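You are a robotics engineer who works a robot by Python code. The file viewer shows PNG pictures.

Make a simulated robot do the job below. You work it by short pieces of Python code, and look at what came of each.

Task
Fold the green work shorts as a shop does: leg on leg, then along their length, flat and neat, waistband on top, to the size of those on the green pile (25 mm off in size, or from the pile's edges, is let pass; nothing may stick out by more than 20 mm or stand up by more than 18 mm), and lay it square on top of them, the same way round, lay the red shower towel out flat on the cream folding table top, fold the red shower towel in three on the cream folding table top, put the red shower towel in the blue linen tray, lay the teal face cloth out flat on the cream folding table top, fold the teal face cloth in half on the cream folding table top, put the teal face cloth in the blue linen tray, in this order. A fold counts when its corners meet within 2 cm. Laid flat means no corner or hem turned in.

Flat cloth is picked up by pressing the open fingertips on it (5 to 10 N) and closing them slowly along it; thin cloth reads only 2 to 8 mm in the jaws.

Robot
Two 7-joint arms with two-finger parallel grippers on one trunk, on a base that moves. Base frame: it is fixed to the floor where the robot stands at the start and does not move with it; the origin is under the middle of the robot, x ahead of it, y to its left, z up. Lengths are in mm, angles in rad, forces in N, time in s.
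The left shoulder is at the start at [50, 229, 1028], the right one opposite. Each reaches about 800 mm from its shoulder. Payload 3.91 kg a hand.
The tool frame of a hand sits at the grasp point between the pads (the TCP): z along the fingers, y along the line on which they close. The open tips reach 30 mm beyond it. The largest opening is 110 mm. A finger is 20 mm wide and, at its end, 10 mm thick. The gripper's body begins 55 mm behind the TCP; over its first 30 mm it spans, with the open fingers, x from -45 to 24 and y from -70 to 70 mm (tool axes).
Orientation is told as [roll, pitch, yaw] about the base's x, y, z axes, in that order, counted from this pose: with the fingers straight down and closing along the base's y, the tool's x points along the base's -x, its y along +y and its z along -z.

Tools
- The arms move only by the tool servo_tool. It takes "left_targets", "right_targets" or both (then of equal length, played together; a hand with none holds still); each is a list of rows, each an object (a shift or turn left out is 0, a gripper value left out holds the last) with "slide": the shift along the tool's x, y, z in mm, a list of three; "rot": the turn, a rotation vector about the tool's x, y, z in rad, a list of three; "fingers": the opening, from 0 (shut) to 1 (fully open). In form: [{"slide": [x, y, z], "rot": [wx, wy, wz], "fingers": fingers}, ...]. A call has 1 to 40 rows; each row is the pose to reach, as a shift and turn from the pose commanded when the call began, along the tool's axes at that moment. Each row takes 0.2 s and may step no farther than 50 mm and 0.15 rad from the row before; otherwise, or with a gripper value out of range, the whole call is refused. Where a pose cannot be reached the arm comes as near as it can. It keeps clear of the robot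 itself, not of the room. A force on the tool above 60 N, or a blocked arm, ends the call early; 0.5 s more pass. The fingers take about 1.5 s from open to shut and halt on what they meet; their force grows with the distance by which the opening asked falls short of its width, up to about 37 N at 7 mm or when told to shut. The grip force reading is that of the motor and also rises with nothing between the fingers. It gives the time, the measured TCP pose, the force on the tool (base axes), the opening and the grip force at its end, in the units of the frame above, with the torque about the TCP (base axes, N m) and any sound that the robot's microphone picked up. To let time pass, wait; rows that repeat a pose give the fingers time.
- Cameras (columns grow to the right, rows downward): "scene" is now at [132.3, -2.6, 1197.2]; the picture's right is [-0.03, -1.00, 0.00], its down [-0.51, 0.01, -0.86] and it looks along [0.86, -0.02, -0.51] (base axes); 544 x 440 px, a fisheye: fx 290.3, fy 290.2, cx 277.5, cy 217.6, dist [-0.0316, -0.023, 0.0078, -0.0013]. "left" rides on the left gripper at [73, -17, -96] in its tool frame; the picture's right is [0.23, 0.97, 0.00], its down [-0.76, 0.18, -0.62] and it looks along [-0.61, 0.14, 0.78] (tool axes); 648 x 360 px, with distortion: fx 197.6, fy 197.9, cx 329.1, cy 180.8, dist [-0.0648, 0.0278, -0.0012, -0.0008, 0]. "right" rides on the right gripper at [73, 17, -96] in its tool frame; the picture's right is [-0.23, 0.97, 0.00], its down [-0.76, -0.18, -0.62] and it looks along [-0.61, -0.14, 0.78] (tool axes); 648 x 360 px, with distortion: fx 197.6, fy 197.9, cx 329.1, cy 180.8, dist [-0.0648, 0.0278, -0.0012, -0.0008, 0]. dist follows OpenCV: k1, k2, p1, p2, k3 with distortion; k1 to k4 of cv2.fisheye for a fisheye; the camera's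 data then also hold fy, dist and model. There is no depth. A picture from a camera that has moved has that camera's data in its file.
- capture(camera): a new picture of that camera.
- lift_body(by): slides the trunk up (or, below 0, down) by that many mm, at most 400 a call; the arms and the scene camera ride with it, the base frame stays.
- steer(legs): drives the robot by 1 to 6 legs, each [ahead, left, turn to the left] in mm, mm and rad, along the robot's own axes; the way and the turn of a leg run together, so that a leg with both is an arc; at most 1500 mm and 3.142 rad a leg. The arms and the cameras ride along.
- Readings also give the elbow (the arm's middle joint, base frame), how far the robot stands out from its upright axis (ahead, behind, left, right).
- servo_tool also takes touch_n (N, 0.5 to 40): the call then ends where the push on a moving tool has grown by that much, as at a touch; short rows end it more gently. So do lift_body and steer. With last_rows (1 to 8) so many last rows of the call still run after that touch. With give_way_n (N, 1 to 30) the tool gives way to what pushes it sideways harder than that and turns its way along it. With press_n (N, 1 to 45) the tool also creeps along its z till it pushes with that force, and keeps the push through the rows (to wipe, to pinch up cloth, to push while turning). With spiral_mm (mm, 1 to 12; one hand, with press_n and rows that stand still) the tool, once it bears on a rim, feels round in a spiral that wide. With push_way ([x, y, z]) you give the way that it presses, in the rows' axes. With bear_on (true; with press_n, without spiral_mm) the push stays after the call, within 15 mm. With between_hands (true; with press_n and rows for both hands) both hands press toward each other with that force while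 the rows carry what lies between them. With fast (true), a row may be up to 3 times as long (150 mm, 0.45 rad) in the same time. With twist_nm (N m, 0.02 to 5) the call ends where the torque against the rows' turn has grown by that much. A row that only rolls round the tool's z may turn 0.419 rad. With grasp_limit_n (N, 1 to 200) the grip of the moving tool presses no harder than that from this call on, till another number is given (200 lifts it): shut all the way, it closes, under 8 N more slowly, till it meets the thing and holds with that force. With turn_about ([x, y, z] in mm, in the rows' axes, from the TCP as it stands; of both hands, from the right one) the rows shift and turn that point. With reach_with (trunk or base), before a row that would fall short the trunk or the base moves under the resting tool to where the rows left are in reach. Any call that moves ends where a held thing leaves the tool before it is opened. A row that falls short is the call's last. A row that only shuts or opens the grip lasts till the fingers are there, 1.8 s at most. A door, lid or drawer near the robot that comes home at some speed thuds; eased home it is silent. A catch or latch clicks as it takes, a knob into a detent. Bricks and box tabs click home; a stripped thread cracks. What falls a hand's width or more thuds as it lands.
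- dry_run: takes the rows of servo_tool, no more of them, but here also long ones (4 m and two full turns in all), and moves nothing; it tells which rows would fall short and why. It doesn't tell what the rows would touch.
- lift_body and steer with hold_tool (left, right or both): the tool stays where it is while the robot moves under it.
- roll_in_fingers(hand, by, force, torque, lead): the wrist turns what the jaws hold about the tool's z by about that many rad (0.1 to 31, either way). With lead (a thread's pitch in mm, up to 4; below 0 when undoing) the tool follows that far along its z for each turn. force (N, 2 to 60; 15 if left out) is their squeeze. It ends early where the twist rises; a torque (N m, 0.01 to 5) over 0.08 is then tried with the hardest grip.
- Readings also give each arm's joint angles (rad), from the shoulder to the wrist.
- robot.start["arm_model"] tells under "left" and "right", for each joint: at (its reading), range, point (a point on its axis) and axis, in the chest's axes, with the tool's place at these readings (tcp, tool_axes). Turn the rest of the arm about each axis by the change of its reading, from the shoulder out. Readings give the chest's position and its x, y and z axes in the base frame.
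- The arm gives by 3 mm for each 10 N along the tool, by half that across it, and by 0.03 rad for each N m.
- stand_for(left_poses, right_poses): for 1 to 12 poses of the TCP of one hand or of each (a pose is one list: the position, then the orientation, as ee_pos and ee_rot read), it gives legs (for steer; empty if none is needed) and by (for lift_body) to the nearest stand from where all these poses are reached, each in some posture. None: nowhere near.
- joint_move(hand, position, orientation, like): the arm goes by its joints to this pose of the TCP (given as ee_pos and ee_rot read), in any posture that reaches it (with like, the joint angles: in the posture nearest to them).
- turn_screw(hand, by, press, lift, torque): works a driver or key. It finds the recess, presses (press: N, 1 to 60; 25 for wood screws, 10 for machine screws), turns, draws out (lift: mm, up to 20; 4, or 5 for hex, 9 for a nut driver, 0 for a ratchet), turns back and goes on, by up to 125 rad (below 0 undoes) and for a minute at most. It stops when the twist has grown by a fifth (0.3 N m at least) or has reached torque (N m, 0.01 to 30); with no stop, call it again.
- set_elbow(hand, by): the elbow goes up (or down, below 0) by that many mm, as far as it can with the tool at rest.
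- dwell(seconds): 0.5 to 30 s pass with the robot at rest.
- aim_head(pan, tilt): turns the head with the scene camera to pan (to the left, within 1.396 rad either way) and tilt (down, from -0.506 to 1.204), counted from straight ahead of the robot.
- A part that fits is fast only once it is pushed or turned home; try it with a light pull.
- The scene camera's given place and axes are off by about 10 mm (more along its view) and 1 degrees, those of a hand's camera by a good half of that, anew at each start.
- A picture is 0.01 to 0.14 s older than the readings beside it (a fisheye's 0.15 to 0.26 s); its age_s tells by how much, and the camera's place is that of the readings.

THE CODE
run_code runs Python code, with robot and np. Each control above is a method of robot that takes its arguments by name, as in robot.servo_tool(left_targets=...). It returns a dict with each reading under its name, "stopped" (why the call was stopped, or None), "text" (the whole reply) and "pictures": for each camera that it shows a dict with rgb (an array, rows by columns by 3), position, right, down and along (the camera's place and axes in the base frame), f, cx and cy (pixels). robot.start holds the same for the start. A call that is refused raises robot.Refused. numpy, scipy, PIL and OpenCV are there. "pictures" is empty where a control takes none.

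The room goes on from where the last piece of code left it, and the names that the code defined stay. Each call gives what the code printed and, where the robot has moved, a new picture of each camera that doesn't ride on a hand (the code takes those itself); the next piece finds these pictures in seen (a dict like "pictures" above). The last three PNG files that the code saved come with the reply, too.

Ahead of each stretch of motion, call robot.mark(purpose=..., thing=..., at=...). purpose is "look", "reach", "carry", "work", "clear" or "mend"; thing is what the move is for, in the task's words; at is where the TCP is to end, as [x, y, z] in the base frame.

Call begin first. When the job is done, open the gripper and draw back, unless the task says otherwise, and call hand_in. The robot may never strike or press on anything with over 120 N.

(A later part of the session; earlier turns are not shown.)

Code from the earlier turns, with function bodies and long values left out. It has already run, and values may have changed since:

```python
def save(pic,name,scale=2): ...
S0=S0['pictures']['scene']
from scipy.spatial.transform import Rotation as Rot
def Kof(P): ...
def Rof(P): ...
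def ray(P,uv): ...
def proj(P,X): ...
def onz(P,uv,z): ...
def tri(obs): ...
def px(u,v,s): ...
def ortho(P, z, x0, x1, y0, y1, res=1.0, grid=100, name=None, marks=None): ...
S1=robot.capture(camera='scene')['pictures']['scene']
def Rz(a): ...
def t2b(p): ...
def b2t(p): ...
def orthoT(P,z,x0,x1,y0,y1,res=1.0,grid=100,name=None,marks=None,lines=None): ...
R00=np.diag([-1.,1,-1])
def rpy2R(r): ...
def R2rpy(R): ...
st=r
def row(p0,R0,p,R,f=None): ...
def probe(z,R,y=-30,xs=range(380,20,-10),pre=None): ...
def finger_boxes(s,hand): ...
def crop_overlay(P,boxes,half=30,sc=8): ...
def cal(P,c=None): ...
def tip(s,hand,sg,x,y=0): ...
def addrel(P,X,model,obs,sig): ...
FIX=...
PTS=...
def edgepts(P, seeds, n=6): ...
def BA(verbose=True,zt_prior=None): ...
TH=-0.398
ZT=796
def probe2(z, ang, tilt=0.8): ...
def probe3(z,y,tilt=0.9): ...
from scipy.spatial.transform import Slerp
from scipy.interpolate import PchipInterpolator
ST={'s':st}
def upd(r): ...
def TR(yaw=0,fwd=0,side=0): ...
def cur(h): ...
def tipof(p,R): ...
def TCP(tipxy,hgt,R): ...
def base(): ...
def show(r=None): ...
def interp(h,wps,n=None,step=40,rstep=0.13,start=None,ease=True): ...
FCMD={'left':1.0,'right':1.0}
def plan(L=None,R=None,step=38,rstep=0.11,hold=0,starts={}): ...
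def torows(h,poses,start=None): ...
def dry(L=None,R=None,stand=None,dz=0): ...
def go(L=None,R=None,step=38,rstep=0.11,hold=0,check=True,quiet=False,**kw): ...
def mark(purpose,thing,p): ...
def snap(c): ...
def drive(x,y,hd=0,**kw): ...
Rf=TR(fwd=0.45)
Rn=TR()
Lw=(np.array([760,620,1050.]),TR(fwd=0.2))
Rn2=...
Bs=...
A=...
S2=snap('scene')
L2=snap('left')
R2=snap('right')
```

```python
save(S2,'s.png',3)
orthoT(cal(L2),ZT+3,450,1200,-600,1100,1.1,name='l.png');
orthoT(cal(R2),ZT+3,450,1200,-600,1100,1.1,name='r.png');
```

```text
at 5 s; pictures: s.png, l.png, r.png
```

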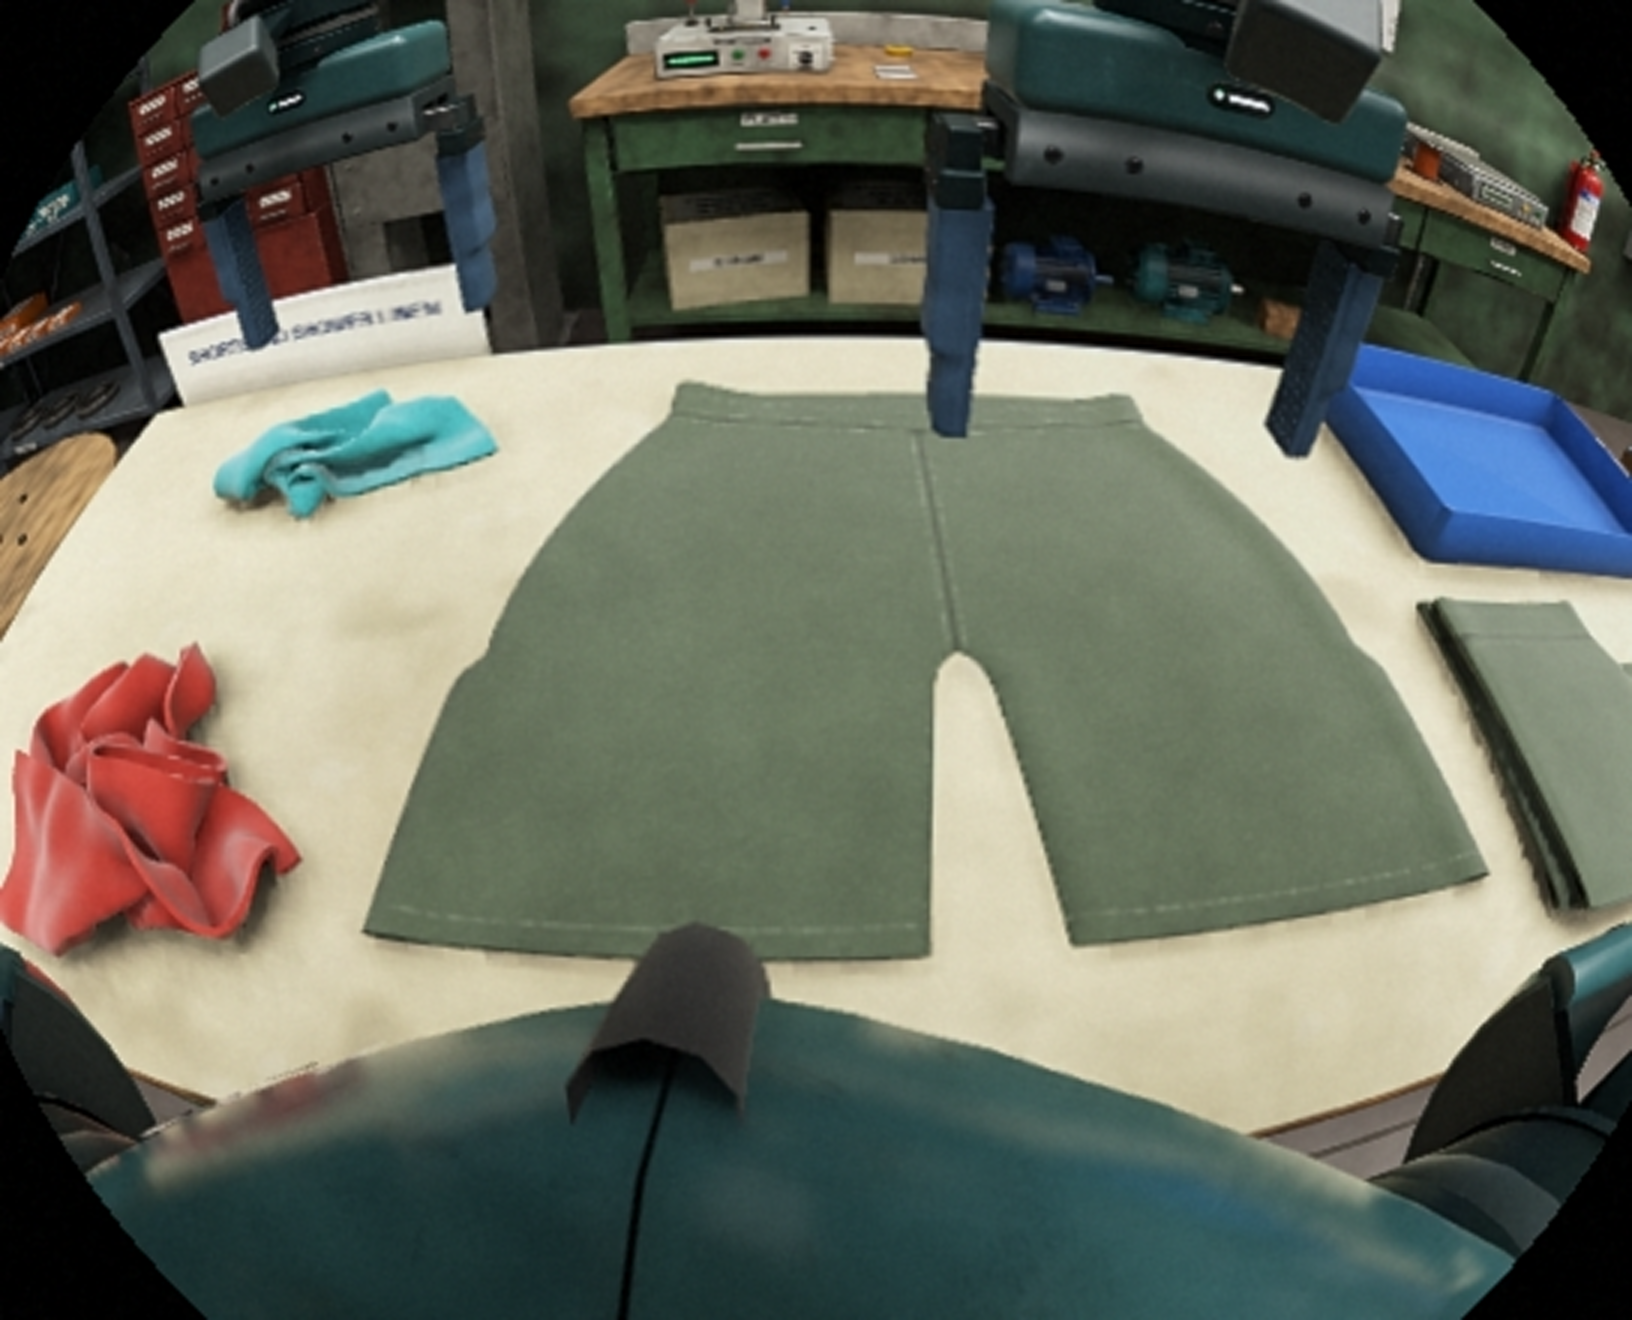

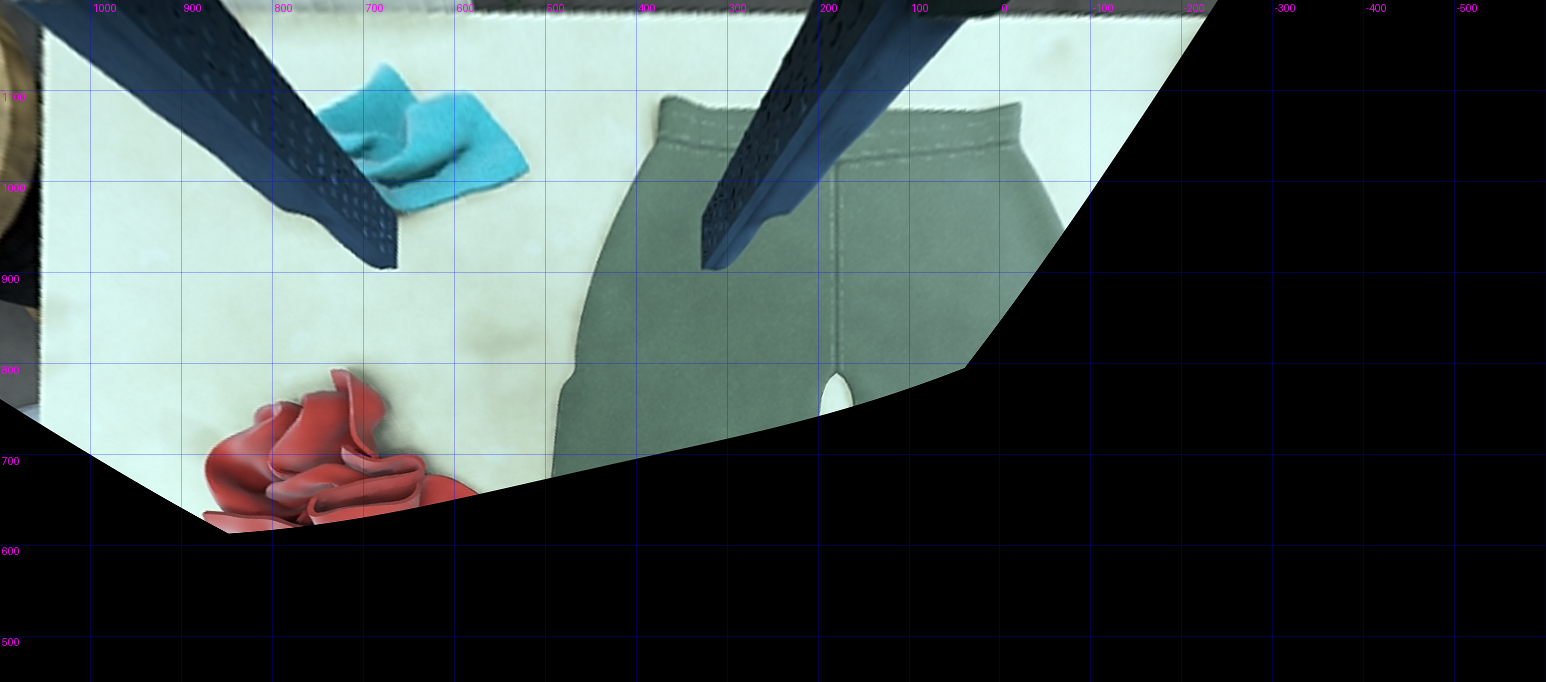

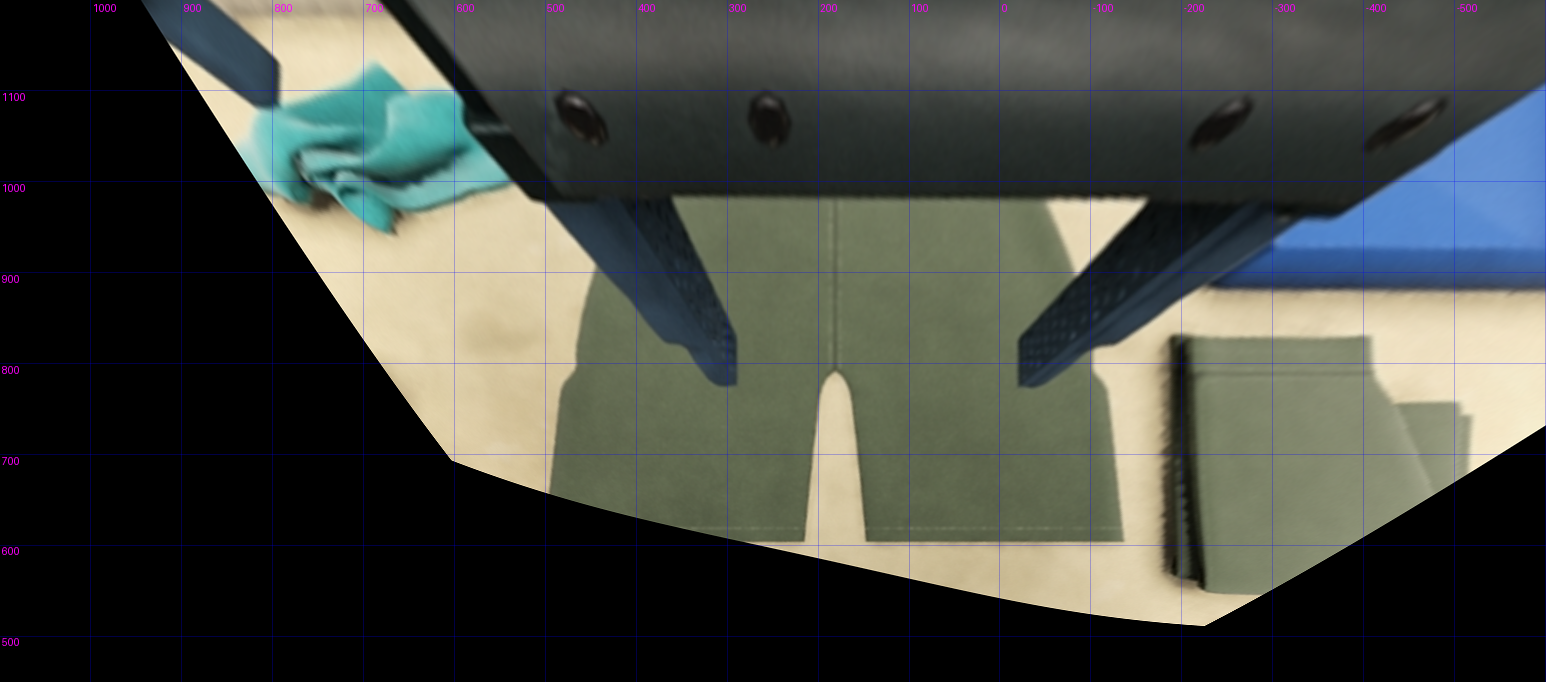

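```python
PTS['lo'][1].append((S2,px(363,933,3)));PTS['ro'][1]+=[(S2,px(1489,876,3)),(R2,px(281,150,2))]
PTS['ri'][1]+=[(S2,px(1071,946,3)),(R2,px(604,54,2))];PTS['li'][1]+=[(S2,px(929,957,3)),(R2,px(695,27,2))]
PTS['crotch']=(3,[(S2,px(958,652,3)),(L2,px(281,79,2)),(R2,px(692,271,2)),(S1,px(607,226,3))])
PTS['wl']=(None,[(S2,px(680,381,3)),(L2,px(532,404,2)),(S0,px(830,506,3))])
PTS['wr']=(None,[(S2,px(1130,396,3)),(L2,px(184,345,2)),(S1,px(822,104,3))])
PTS['fly']=(None,[(S2,px(921,432,3)),(L2,px(358,331,2))])
PTS['teal']=(None,[(S2,px(498,450,3)),(L2,px(656,378,2)),(S0,px(704,520,3)),(S1,px(375,177,3))])
PTS['pw']=(None,[(S2,px(1568,602,3)),(R2,px(247,394,2)),(S1,px(1208,213,3)),(S0,px(1480,718,3))])
PTS['pwl']=(None,[(S2,px(1437,599,3)),(S1,px(1022,193,3))])
s2=S2['state']
FIX+=[(S2,px(950,436,3),tip(s2,'right',1,10,5),3),(S2,px(1298,457,3),tip(s2,'right',-1,10,5),3),(S2,px(475,311,3),tip(s2,'left',-1,10,5),3),(S2,px(258,347,3),tip(s2,'left',1,10,5),3)]
x=BA()
```

```text
Traceback (most recent call last):
  File "code15", line 2, in <module>
    PTS['lo'][1].append((S2,px(363,933,3)));PTS['ro'][1]+=[(S2,px(1489,876,3)),(R2,px(281,150,2))]
                                            ~~~~~~~~~^^^
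TypeError: 'tuple' object does not support item assignment
at 5 s; pictures: none, as the robot has not moved
```

```python
print(len(PTS['lo'][1]),len(PTS['ro'][1]))
PTS['ri'][1].extend([(S2,px(1071,946,3)),(R2,px(604,54,2))]);PTS['li'][1].extend([(S2,px(929,957,3)),(R2,px(695,27,2))])
PTS['crotch']=(3,[(S2,px(958,652,3)),(L2,px(281,79,2)),(R2,px(692,271,2)),(S1,px(607,226,3))])
PTS['wl']=(None,[(S2,px(680,381,3)),(L2,px(532,404,2)),(S0,px(830,506,3))])
PTS['wr']=(None,[(S2,px(1130,396,3)),(L2,px(184,345,2)),(S1,px(822,104,3))])
PTS['fly']=(None,[(S2,px(921,432,3)),(L2,px(358,331,2))])
PTS['teal']=(None,[(S2,px(498,450,3)),(L2,px(656,378,2)),(S0,px(704,520,3)),(S1,px(375,177,3))])
PTS['pw']=(None,[(S2,px(1568,602,3)),(R2,px(247,394,2)),(S1,px(1208,213,3)),(S0,px(1480,718,3))])
PTS['pwl']=(None,[(S2,px(1437,599,3)),(S1,px(1022,193,3))])
s2=S2['state']
FIX+=[(S2,px(950,436,3),tip(s2,'right',1,10,5),3),(S2,px(1298,457,3),tip(s2,'right',-1,10,5),3),(S2,px(475,311,3),tip(s2,'left',-1,10,5),3),(S2,px(258,347,3),tip(s2,'left',1,10,5),3)]
x=BA()
```

```text
4 5
fix left [-0.2 -0.9]
fix left [0.3 0.4]
fix left [ 0.2 -0.5]
fix left [-0.3  1.3]
fix right [ 0.3 -1.4]
fix right [1.2 0.3]
fix right [-0.9 -0.1]
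fix right [-0.8  1.5]
fix scene [-0.8 -1.7]
fix scene [-0.4 -1.4]
fix scene [0.6 1.3]
fix scene [1.8 0.7]
fix scene [-0.3  0.2]
fix scene [ 0.8 -1.1]
fix scene [2.  0.3]
fix scene [0.1 1.2]
fix scene [-0.7 -3. ]
fix scene [-1.2 -1.5]
lo [605.1 500.  800.7] [[-0.1, 0.6], [0.2, -0.0], [-0.5, 0.7], [0.5, -0.7]]
ro [ 607.4 -132.7  800.7] [[0.1, 0.5], [-3.4, -0.3], [-0.7, -0.2], [-0.9, -0.3], [0.1, -0.2]]
ri [605.7 147.1 797.9] [[0.5, 1.1], [0.6, 0.1], [-0.3, -0.1], [0.7, -0.2], [-0.8, -0.2]]
li [604.8 217.  798.7] [[0.4, 0.6], [-0.0, -0.4], [0.1, -0.4], [0.4, -0.3]]
pile [ 559.6 -471.8  818.7] [[0.4, 0.9], [-0.0, 0.2], [-0.3, -0.4]]
tray [ 890.6 -656.2  796. ] [[-0.2, 0.2], [-0.5, 0.5]]
leg [536.2 998.    4.2] [[-0.0, -0.5], [-0.5, -0.2], [0.8, -0.6], [0.5, -0.3]]
mop [ 339.7 1472.5    4.5] [[0.1, -0.3], [-1.2, -0.3], [0.6, 0.2], [0.1, 0.3]]
crotch [792.7 183.1 798.8] [[0.5, 0.2], [-0.1, 0.3], [0.1, -0.3], [-0.5, -0.3]]
wl [1081.1  379.2  813. ] [[-0.6, 0.7], [-0.8, 0.7], [-0.1, 0.2]]
wr [1085.2  -10.4  805. ] [[0.6, 0.3], [0.2, 0.1], [-0.3, -0.4]]
fly [1023.8  183.6  799.3] [[0.0, -0.0], [0.0, -0.0]]
teal [1011.9  520.8  802.2] [[0.2, -0.2], [0.2, -0.1], [0.2, 0.1], [-0.1, -0.1]]
pw [ 826.7 -379.1  818.9] [[0.3, 0.1], [-0.3, 1.6], [-1.0, 0.6], [-0.2, 0.7]]
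pwl [ 824.4 -192.6  817.7] [[-0.2, 0.2], [0.2, -0.3]]
edge scene [ 1.4  1.3  0.4  0.7 -7.4 -1. ]
edge scene [-3.4  0.6 -3.4  1.9  1.4  0.5]
edge left [ 1.4  1.3  0.9  0.7 -0. ]
edge right [-0.  -1.  -0.5 -1.1 -1. ]
scene [-0.36 -1.48 -0.67] [ 15.9   0.6 -14.1]
left [ 0.14  0.09 -0.06] [ 3.1 -5.4  8. ]
right [ 0.22 -0.79  0.62] [ 2.6  6.3 -1.5]
table z,th,d [ 7.959671e+02 -3.952000e-01  4.955832e+02] sd [2.1426 0.0034 1.7569]
at 5 s; pictures: none, as the robot has not moved
```

```python
Rf=TR(fwd=0.52);Rn=TR()
for F in((1050,350),(1030,360)):
  print(dry(L=[(TCP(F,120,Rf),Rf),(TCP(F,120,Rf),Rf),(TCP(F,0,Rf),Rf)],R=[(TCP((640,250),140,Rn),Rn),(TCP((622,465),60,Rn),Rn),(TCP((622,465),0,Rn),Rn)]))
  print(dry(L=[(TCP(F,120,Rf),Rf),(TCP(F,0,Rf),Rf)],R=[(TCP((660,280),130,Rn),Rn)]*2))
for W in((850,560),(900,520),(950,500),(900,600)):
  print(W,dry(L=[(TCP(W,180,Rf),Rf)]*3,R=[(TCP((640,250),140,Rn),Rn),(TCP((622,465),60,Rn),Rn),(TCP((622,465),0,Rn),Rn)])[:200])
```

```text
right hand would fall short: row 2, 3 (row 2: the arm would meet the other arm; short by 29.0 mm and 0.0 rad; another posture of the arm reaches the last pose; with reach_with the robot looks for a place from which the rows are in reach)
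every row is in reach
every row is in reach
every row is in reach
(850, 560) every row is in reach
(900, 520) every row is in reach
(950, 500) every row is in reach
(900, 600) every row is in reach
at 5 s; pictures: scene
```

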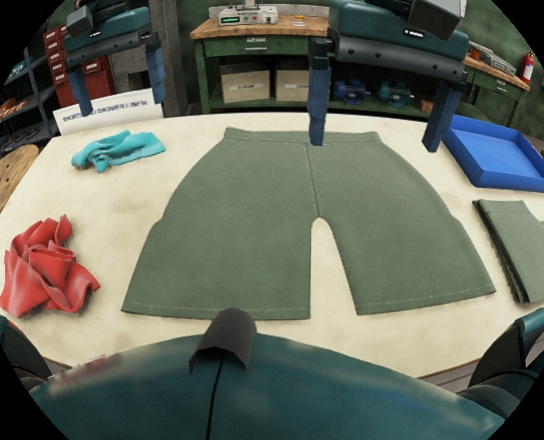

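```python
mark('reach','green work shorts',TCP((622,465),25,Rn))
r=go(L=[(TCP((900,460),190,TR(fwd=0.25)),TR(fwd=0.25),0.7),(TCP((1015,400),110,Rf),Rf,0.46)],
     R=[(TCP((630,390),120,Rn),Rn,0.7),(TCP((622,465),25,Rn),Rn,0.46)])
Lp=snap('left');Rp=snap('right');save(Lp,'l.png');save(Rp,'r.png')
orthoT(cal(Rp),ZT+4,540,760,350,600,0.3,grid=20,name='s.png');
```

```text
t 8.1 stopped None base [3.51893e+02 2.83331e+02 1.00000e-03] chest z 1028.2
  left tip [1014.7  400.1  109.7] zax [ 0.5   0.   -0.87] yax [-0.  1.  0.] w 50.5 gf 0.0 F [-0.   0.3  0. ] elb [ 677.  591. 1138.] q [ 1.97  0.3  -2.06  1.2   1.66 -1.04  0.9 ]
  right tip [621.8 465.3  25.2] zax [-0.  0. -1.] yax [0. 1. 0.] w 50.9 gf 0.0 F [0.2 0.1 0.1] elb [ 651.  187. 1153.] q [ 2.05 -0.37 -1.86  1.54 -1.06  1.16 -1.4 ]
   left joints allow a turn about the tool's z of : [3.84, -2.094]
   right joints allow a turn about the tool's z of : [0.175, -1.571]
at 8 s; pictures: scene, l.png, r.png, s.png
```

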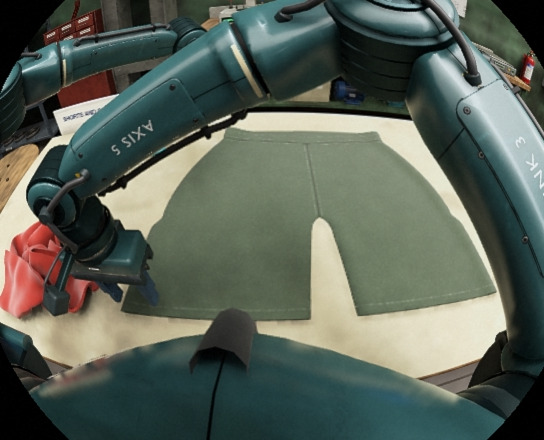

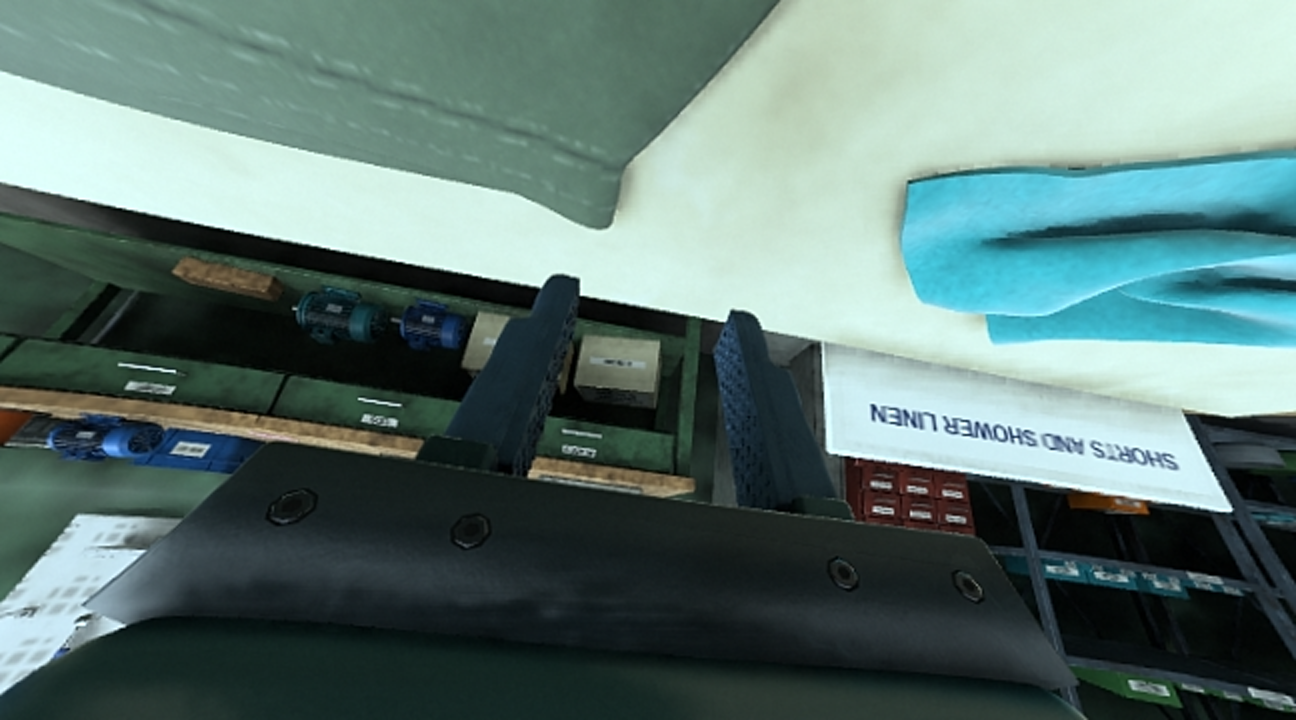

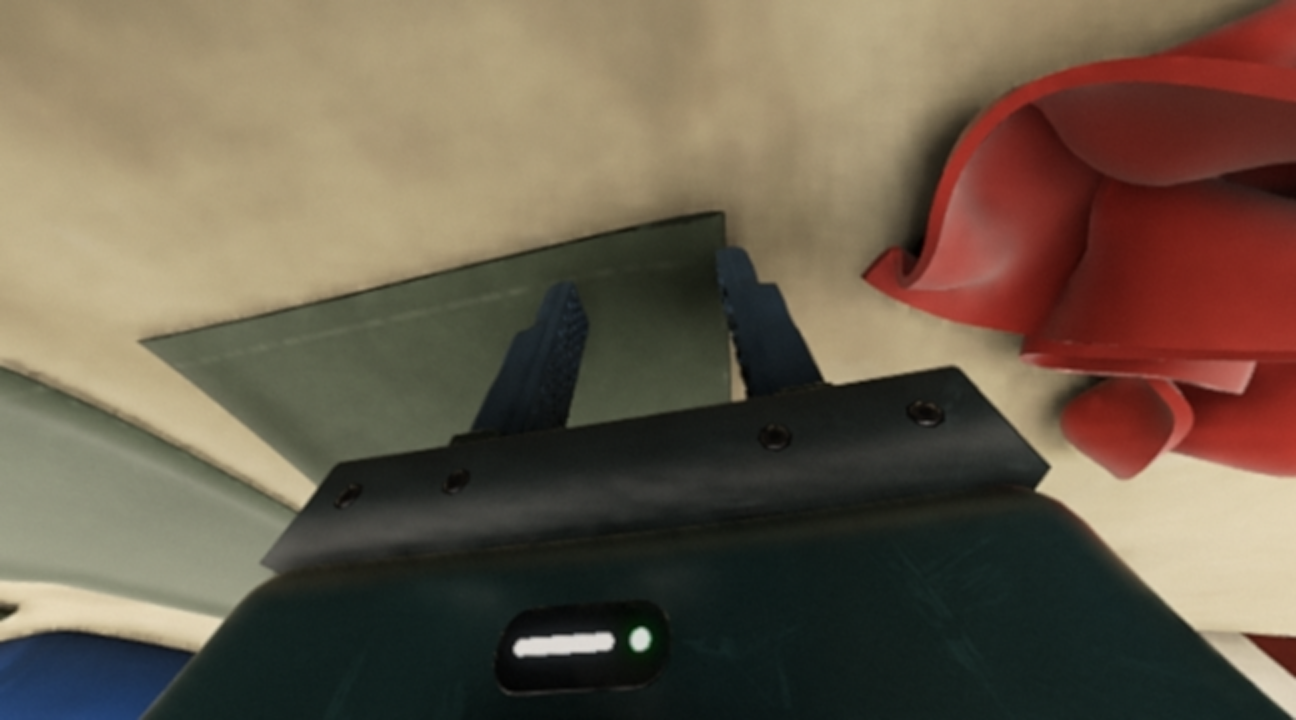

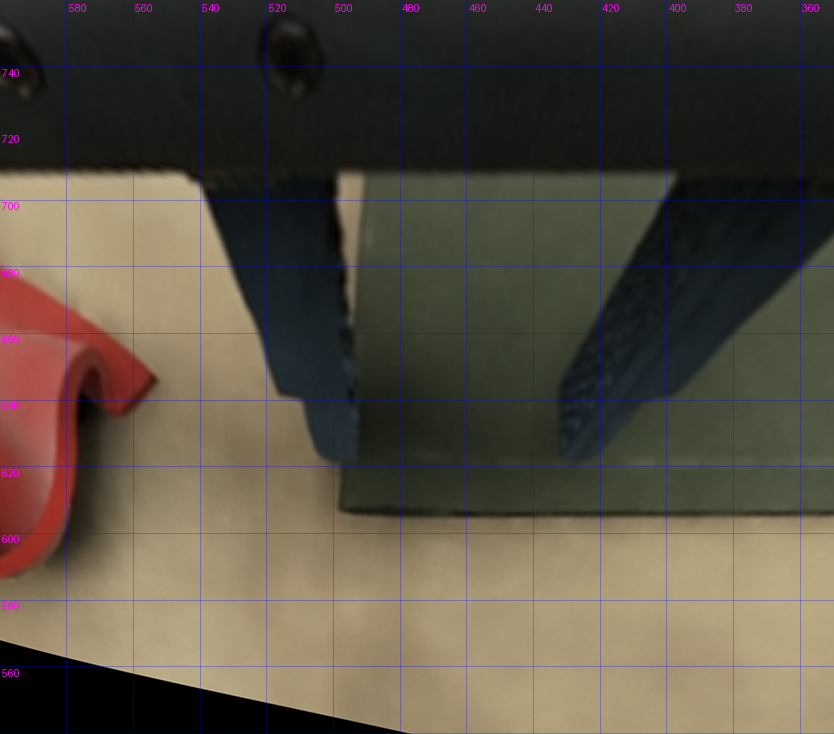

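```python
def base():
    s=ST['s'];p=b2t(s['chest position']);ax=s['chest axes'][0];return np.array([p[0],p[1],s['robot x, y, heading'][2]-TH])
print(base(),b2t(S2['state']['chest position']),ST['s']['chest axes'])
def touch(h,xy,R,hmin=-8,n=3.0):
    return go(**{'L' if h=='left' else 'R':[(TCP(xy,hmin,R),R)]},step=6,touch_n=n)
def pinch(hs,shift,press=8,n=10,lead=2,tail=2,**kw):
    "hs: hands; shift: table-frame shift of each TCP while closing"
    a={}
    for h,sh in zip(hs,shift):
        p,R=cur(h);f0=ST['s'][h+'_gripper_width']/110
        ps=[(p,R,None)]*lead+[(p+np.array(sh)*(i/n),R,f0*(1-i/n)) for i in range(1,n+1)]
        ps+=[ps[-1]]*tail
        a[h+'_targets']=torows(h,ps);FCMD[h]=0.0
    p,R=cur(hs[0]);way=R.T@[0,0,-1.]
    if way[2]<0.995: a['push_way']=[float(v) for v in way]
    r=upd(robot.servo_tool(press_n=press,**a,**kw));show();return r
mark('reach','green work shorts',TCP((622,464),0,Rn))
r=touch('right',(622,464),Rn)
```

```text
[3.47673179e+02 2.84594028e+02 1.00000000e-03] [ 347.81878881  284.76372688 1028.4       ] [[0.9235, -0.3836, 0.0002], [0.3836, 0.9235, 0.0001], [-0.0002, 0.0, 1.0]]
t 9.8 stopped stopped in row 5 (right hand): the force on the tool changed by as much as was asked; the commanded pose now lies on the row's line, as far along as the tool got base [3.47727e+02 2.84725e+02 1.00000e-03] chest z 1028.7
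  left tip [1014.4  400.2  110.4] zax [ 0.5  -0.   -0.87] yax [-0.  1.  0.] w 50.5 gf 0.1 F [ 0.2  0.2 -0.4] elb [ 677.  591. 1139.] q [ 1.98  0.3  -2.06  1.2   1.66 -1.04  0.9 ]
  right tip [621.7 464.2   5.4] zax [-0.  0. -1.] yax [0. 1. 0.] w 50.9 gf 0.0 F [-0.3  0.1  1.7] elb [ 660.  188. 1133.] q [ 1.97 -0.37 -1.87  1.54 -1.15  1.16 -1.37]
   right joints allow a turn about the tool's z of : [0.349, -1.571]
   stopped in row 5 (right hand) : the force on the tool changed by as much as was asked; the commanded pose now lies on the row's line, as far along as the tool got
at 10 s; pictures: scene
```

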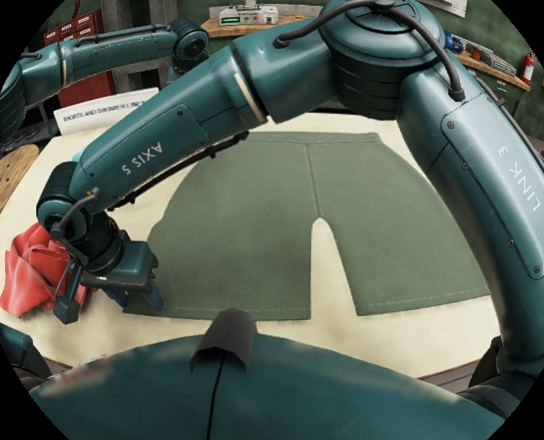

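```python
mark('reach','green work shorts',TCP((622,442),2,Rn))
r=pinch(['right'],[(0,-22,0)],press=8,lead=4)
Rp=snap('right');save(Rp,'r.png')
```

```text
t 13.1 stopped None base [3.47518e+02 2.84963e+02 1.00000e-03] chest z 1028.8
  left tip [1014.3  400.4  110.6] zax [ 0.5  -0.   -0.87] yax [-0.  1. -0.] w 50.5 gf 0.0 F [ 0.1  0.1 -0.4] elb [ 677.  591. 1139.] q [ 1.98  0.3  -2.06  1.2   1.66 -1.04  0.9 ]
  right tip [622.4 445.1   5.4] zax [ 0.    0.01 -1.  ] yax [0.   1.   0.01] w 4.6 gf 6.2 F [0.  6.9 8.6] elb [ 666.  169. 1139.] q [ 1.98 -0.31 -1.88  1.64 -1.18  1.13 -1.34]
   left_mean force : [0.09, 0.18, -0.4]
   right_mean force : [2.45, 6.12, 8.43]
   right joints allow a turn about the tool's z of : [1.047, -1.745]
at 13 s; pictures: scene, r.png
```

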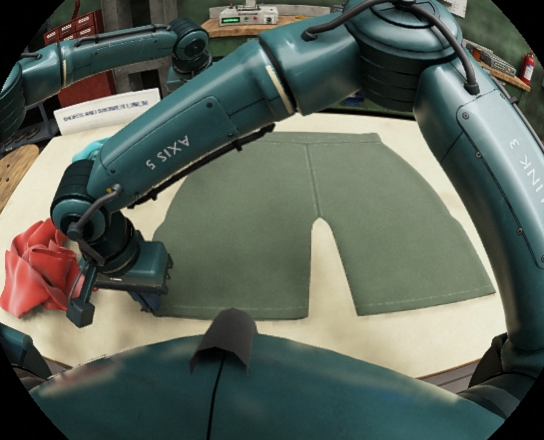

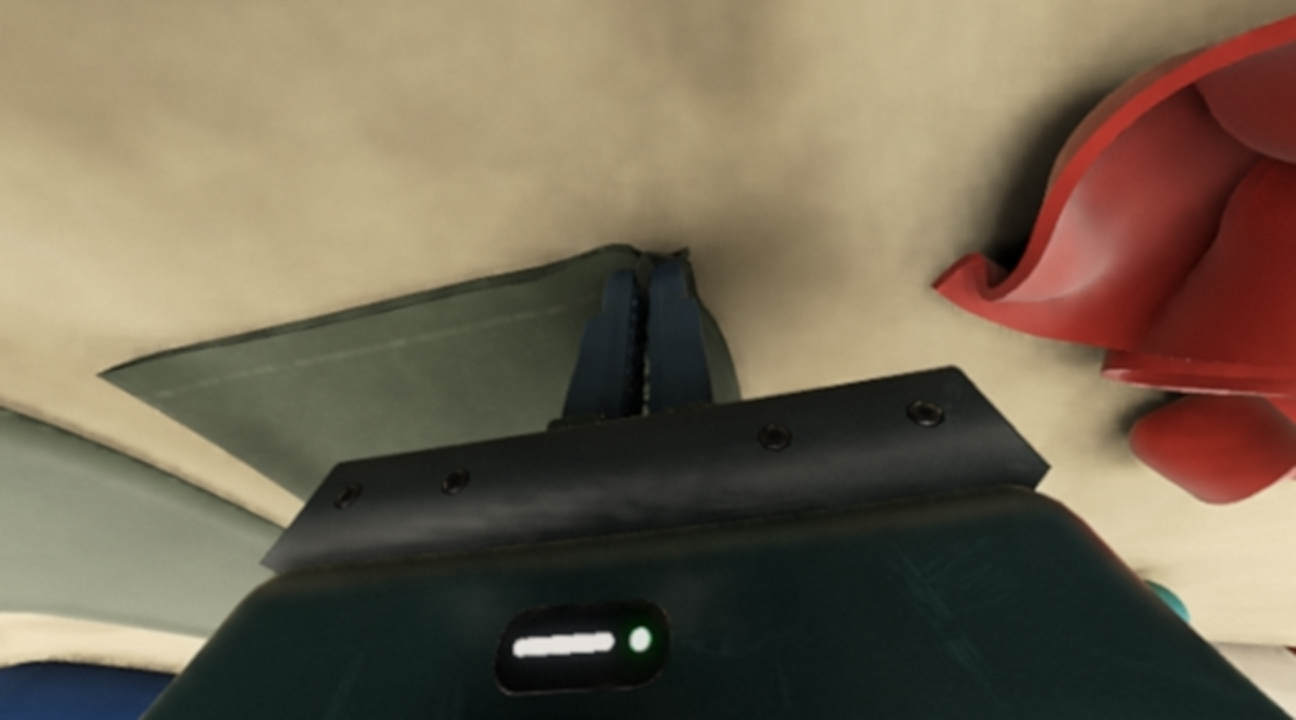

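```python
def crop(P,name,u0,v0,u1,v1,sc=5,gamma=1.0):
    im=P['rgb'][v0:v1,u0:u1]
    if gamma!=1: im=(255*(im/255.)**gamma).astype(np.uint8)
    save(im,name,sc)
crop(Rp,'l.png',250,90,410,220,7,0.6)
mark('work','green work shorts',TCP((630,385),85,Rn))
r=go(R=[(TCP((623,440),30,Rn),Rn),(TCP((630,385),85,Rn),Rn)],step=25)
Rp=snap('right');save(Rp,'r.png');Sp=snap('scene');save(Sp,'s.png',3)
```

```text
t 14.6 stopped None base [3.47780e+02 2.84856e+02 1.00000e-03] chest z 1028.7
  left tip [1014.6  400.3  110.5] zax [ 0.5  -0.   -0.87] yax [ 0.  1. -0.] w 50.5 gf 0.0 F [-0.3  0.5 -0.4] elb [ 677.  591. 1139.] q [ 1.98  0.3  -2.06  1.2   1.66 -1.04  0.9 ]
  right tip [629.7 383.1  83. ] zax [-0.   -0.02 -1.  ] yax [-0.01  1.   -0.02] w 2.3 gf 36.9 F [ 0.3  0.2 -0.2] elb [ 667.   99. 1180.] q [ 2.1  -0.07 -1.75  1.8  -1.08  1.28 -1.39]
   right joints allow a turn about the tool's z of : [2.618, -1.745]
at 15 s; pictures: scene, l.png, r.png, s.png
```

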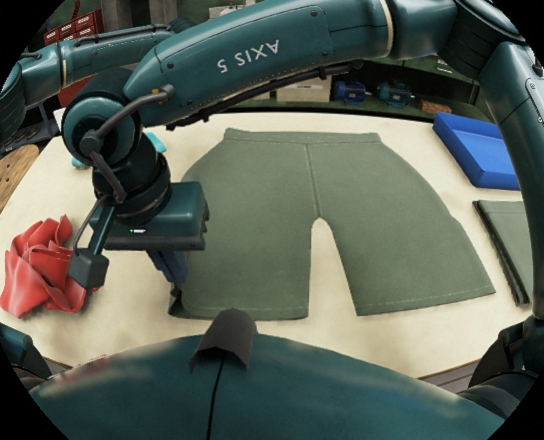

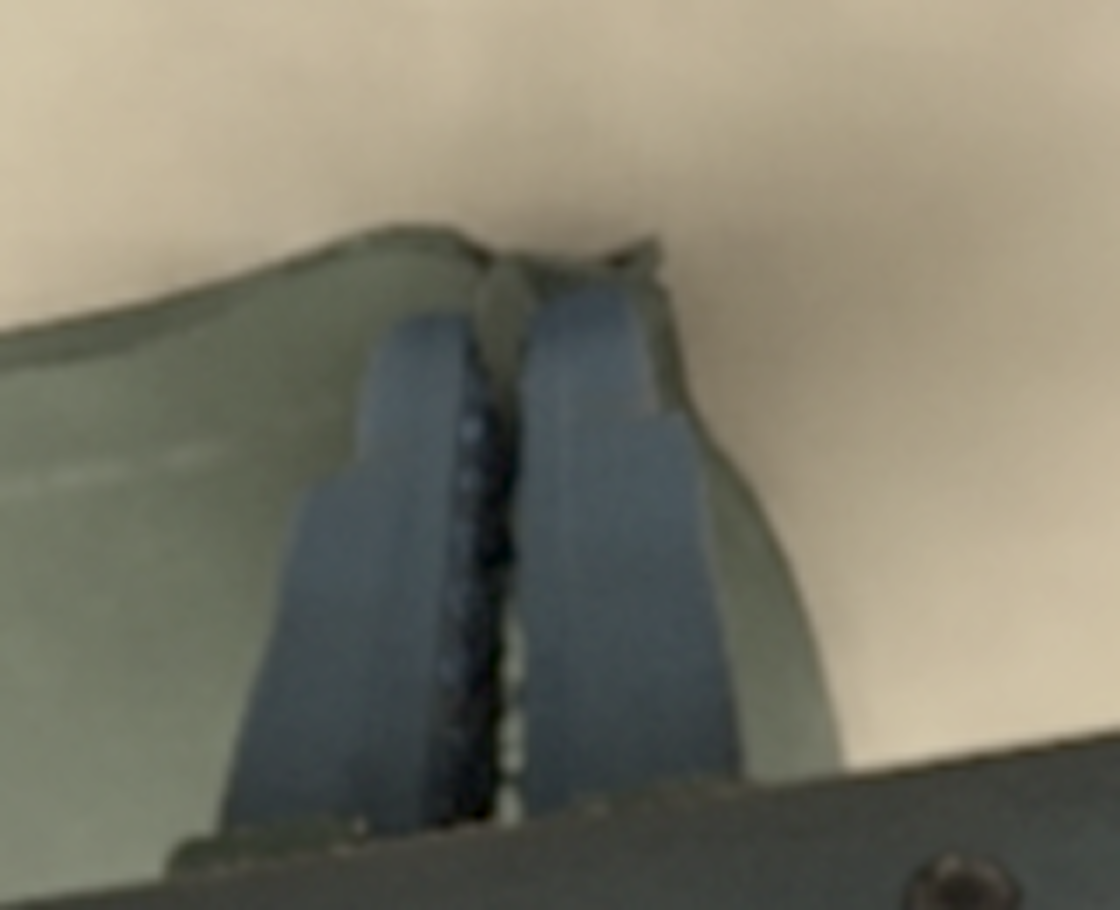

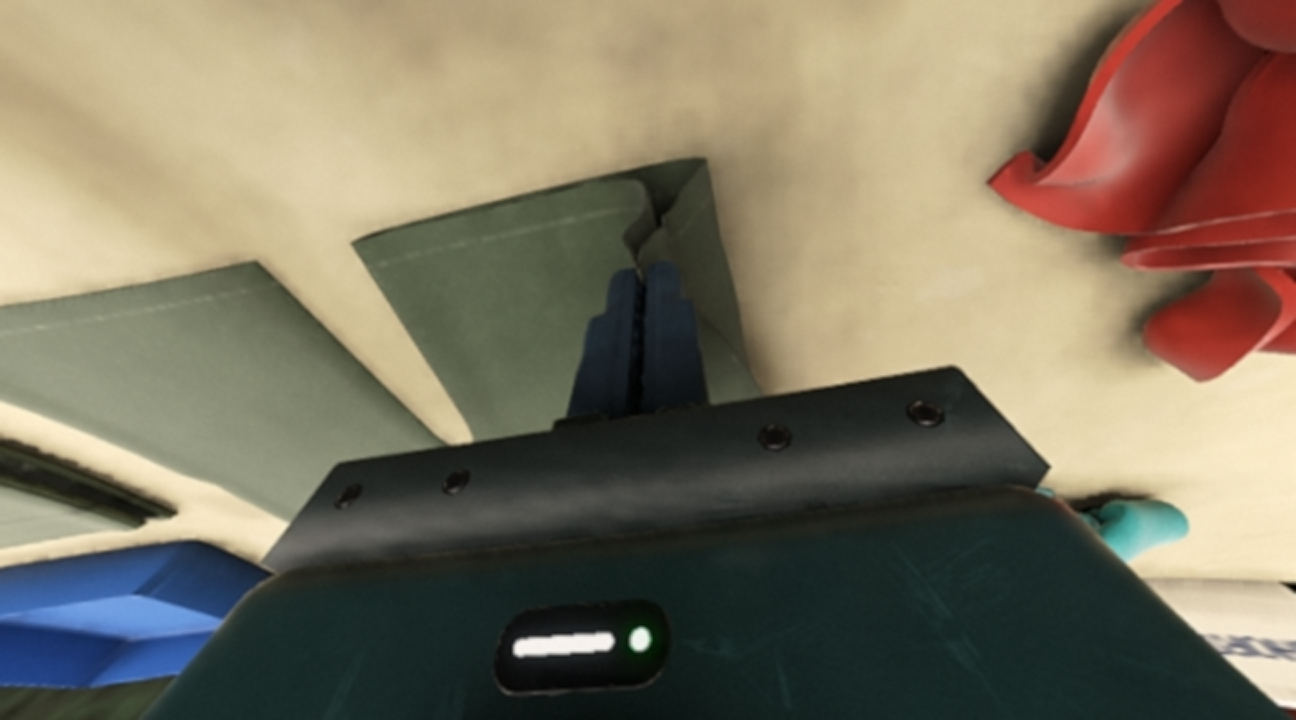

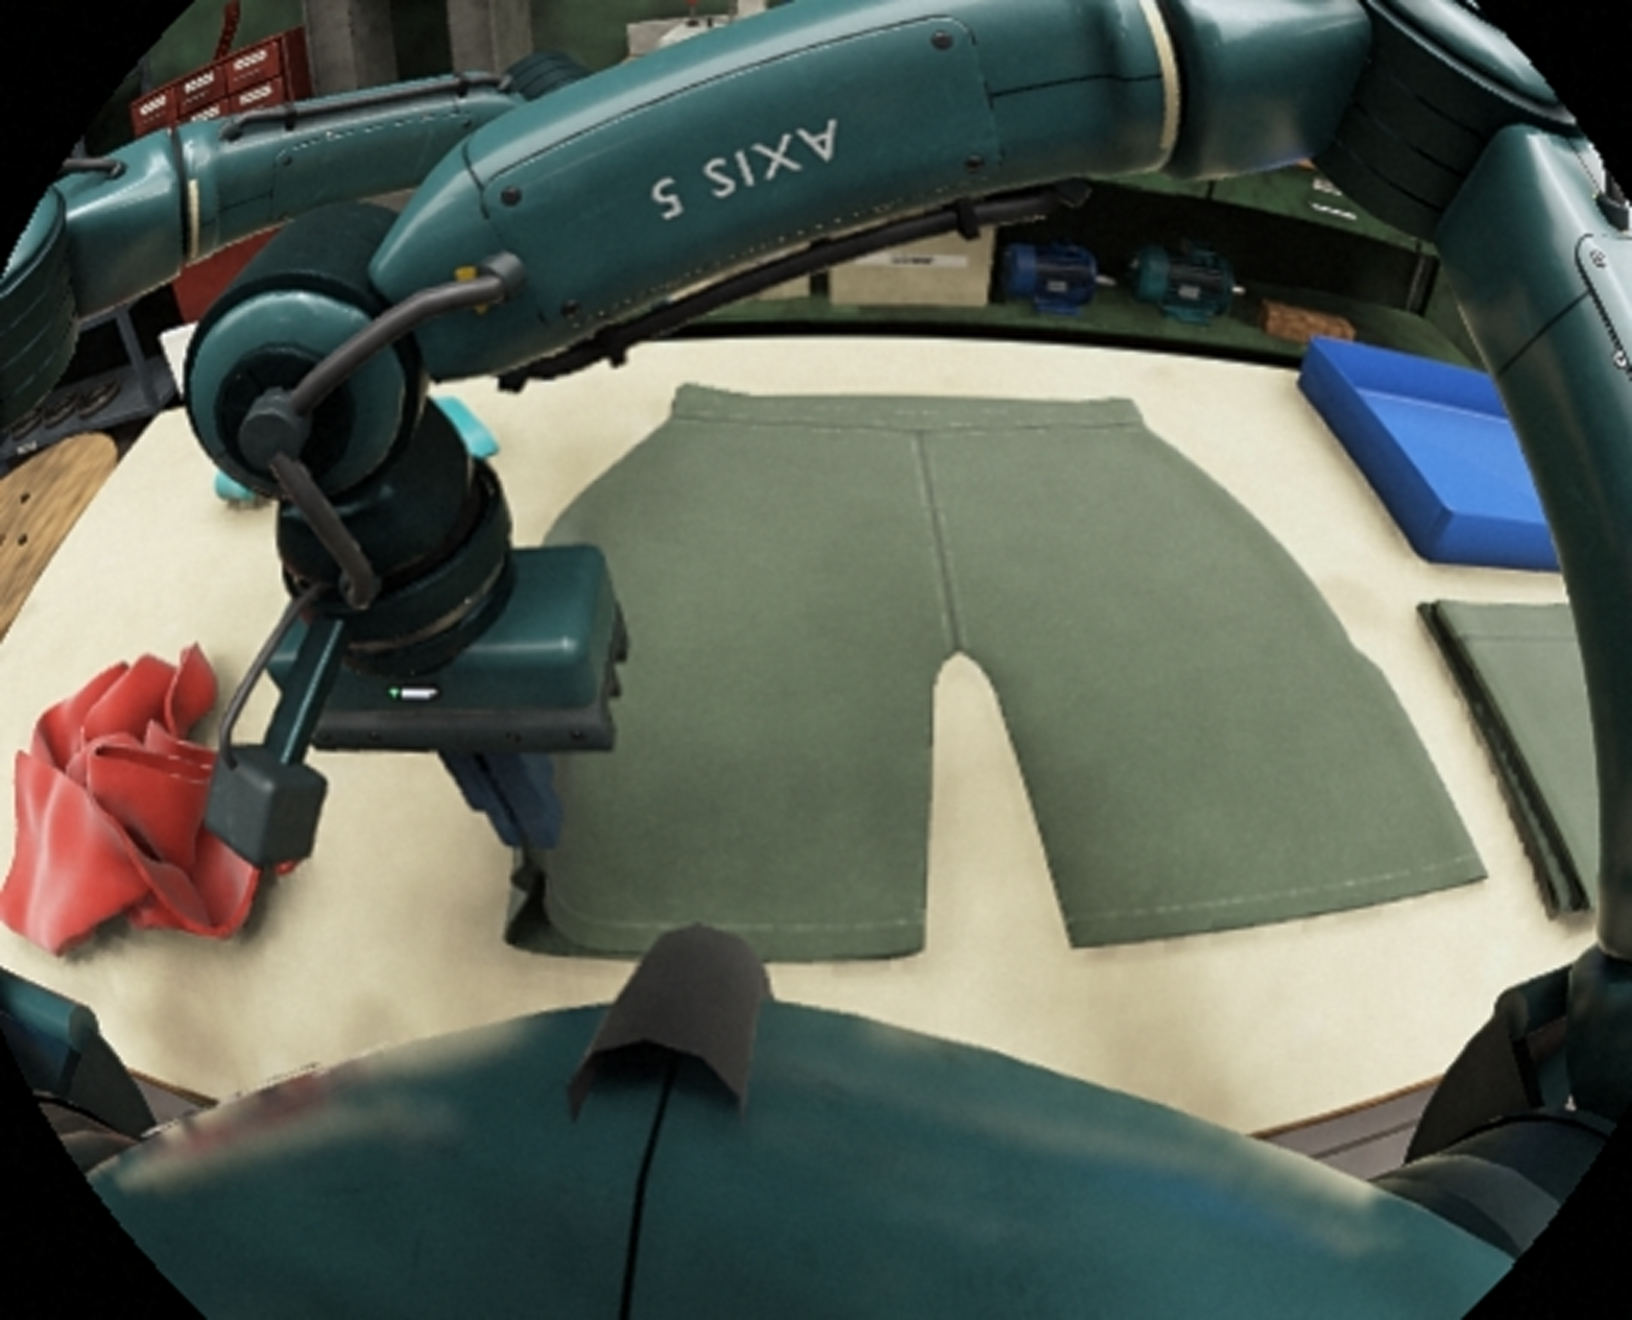

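```python
mark('mend','green work shorts',TCP((622,470),20,Rn))
r=go(R=[(TCP((625,430),50,Rn),Rn),(TCP((622,452),18,Rn),Rn),(TCP((622,450),7,Rn),Rn)],step=22,quiet=True)
Rp=snap('right');crop(Rp,'l.png',230,70,430,220,6,0.6)
r=go(R=[(TCP((622,468),8,Rn),Rn,0.36),(TCP((622,478),24,Rn),Rn,0.36)],step=6)
Rp=snap('right');save(Rp,'r.png')
orthoT(cal(Rp),ZT+6,540,760,200,600,0.3,grid=20,name='s.png');
```

```text
t 17.8 stopped None base [3.47819e+02 2.84764e+02 1.00000e-03] chest z 1028.8
  left tip [1014.5  400.2  110.4] zax [ 0.5  -0.   -0.87] yax [-0.  1.  0.] w 50.5 gf 0.1 F [ 0.4  0.2 -0.7] elb [ 677.  591. 1139.] q [ 1.98  0.3  -2.06  1.2   1.66 -1.04  0.9 ]
  right tip [621.6 477.6  24.6] zax [ 0.  0. -1.] yax [0. 1. 0.] w 39.1 gf 0.1 F [ 0.1  0.  -0.2] elb [ 656.  193. 1134.] q [ 1.98 -0.39 -1.82  1.48 -1.14  1.22 -1.38]
   right joints allow a turn about the tool's z of : [0.0, -1.571]
at 18 s; pictures: scene, l.png, r.png, s.png
```

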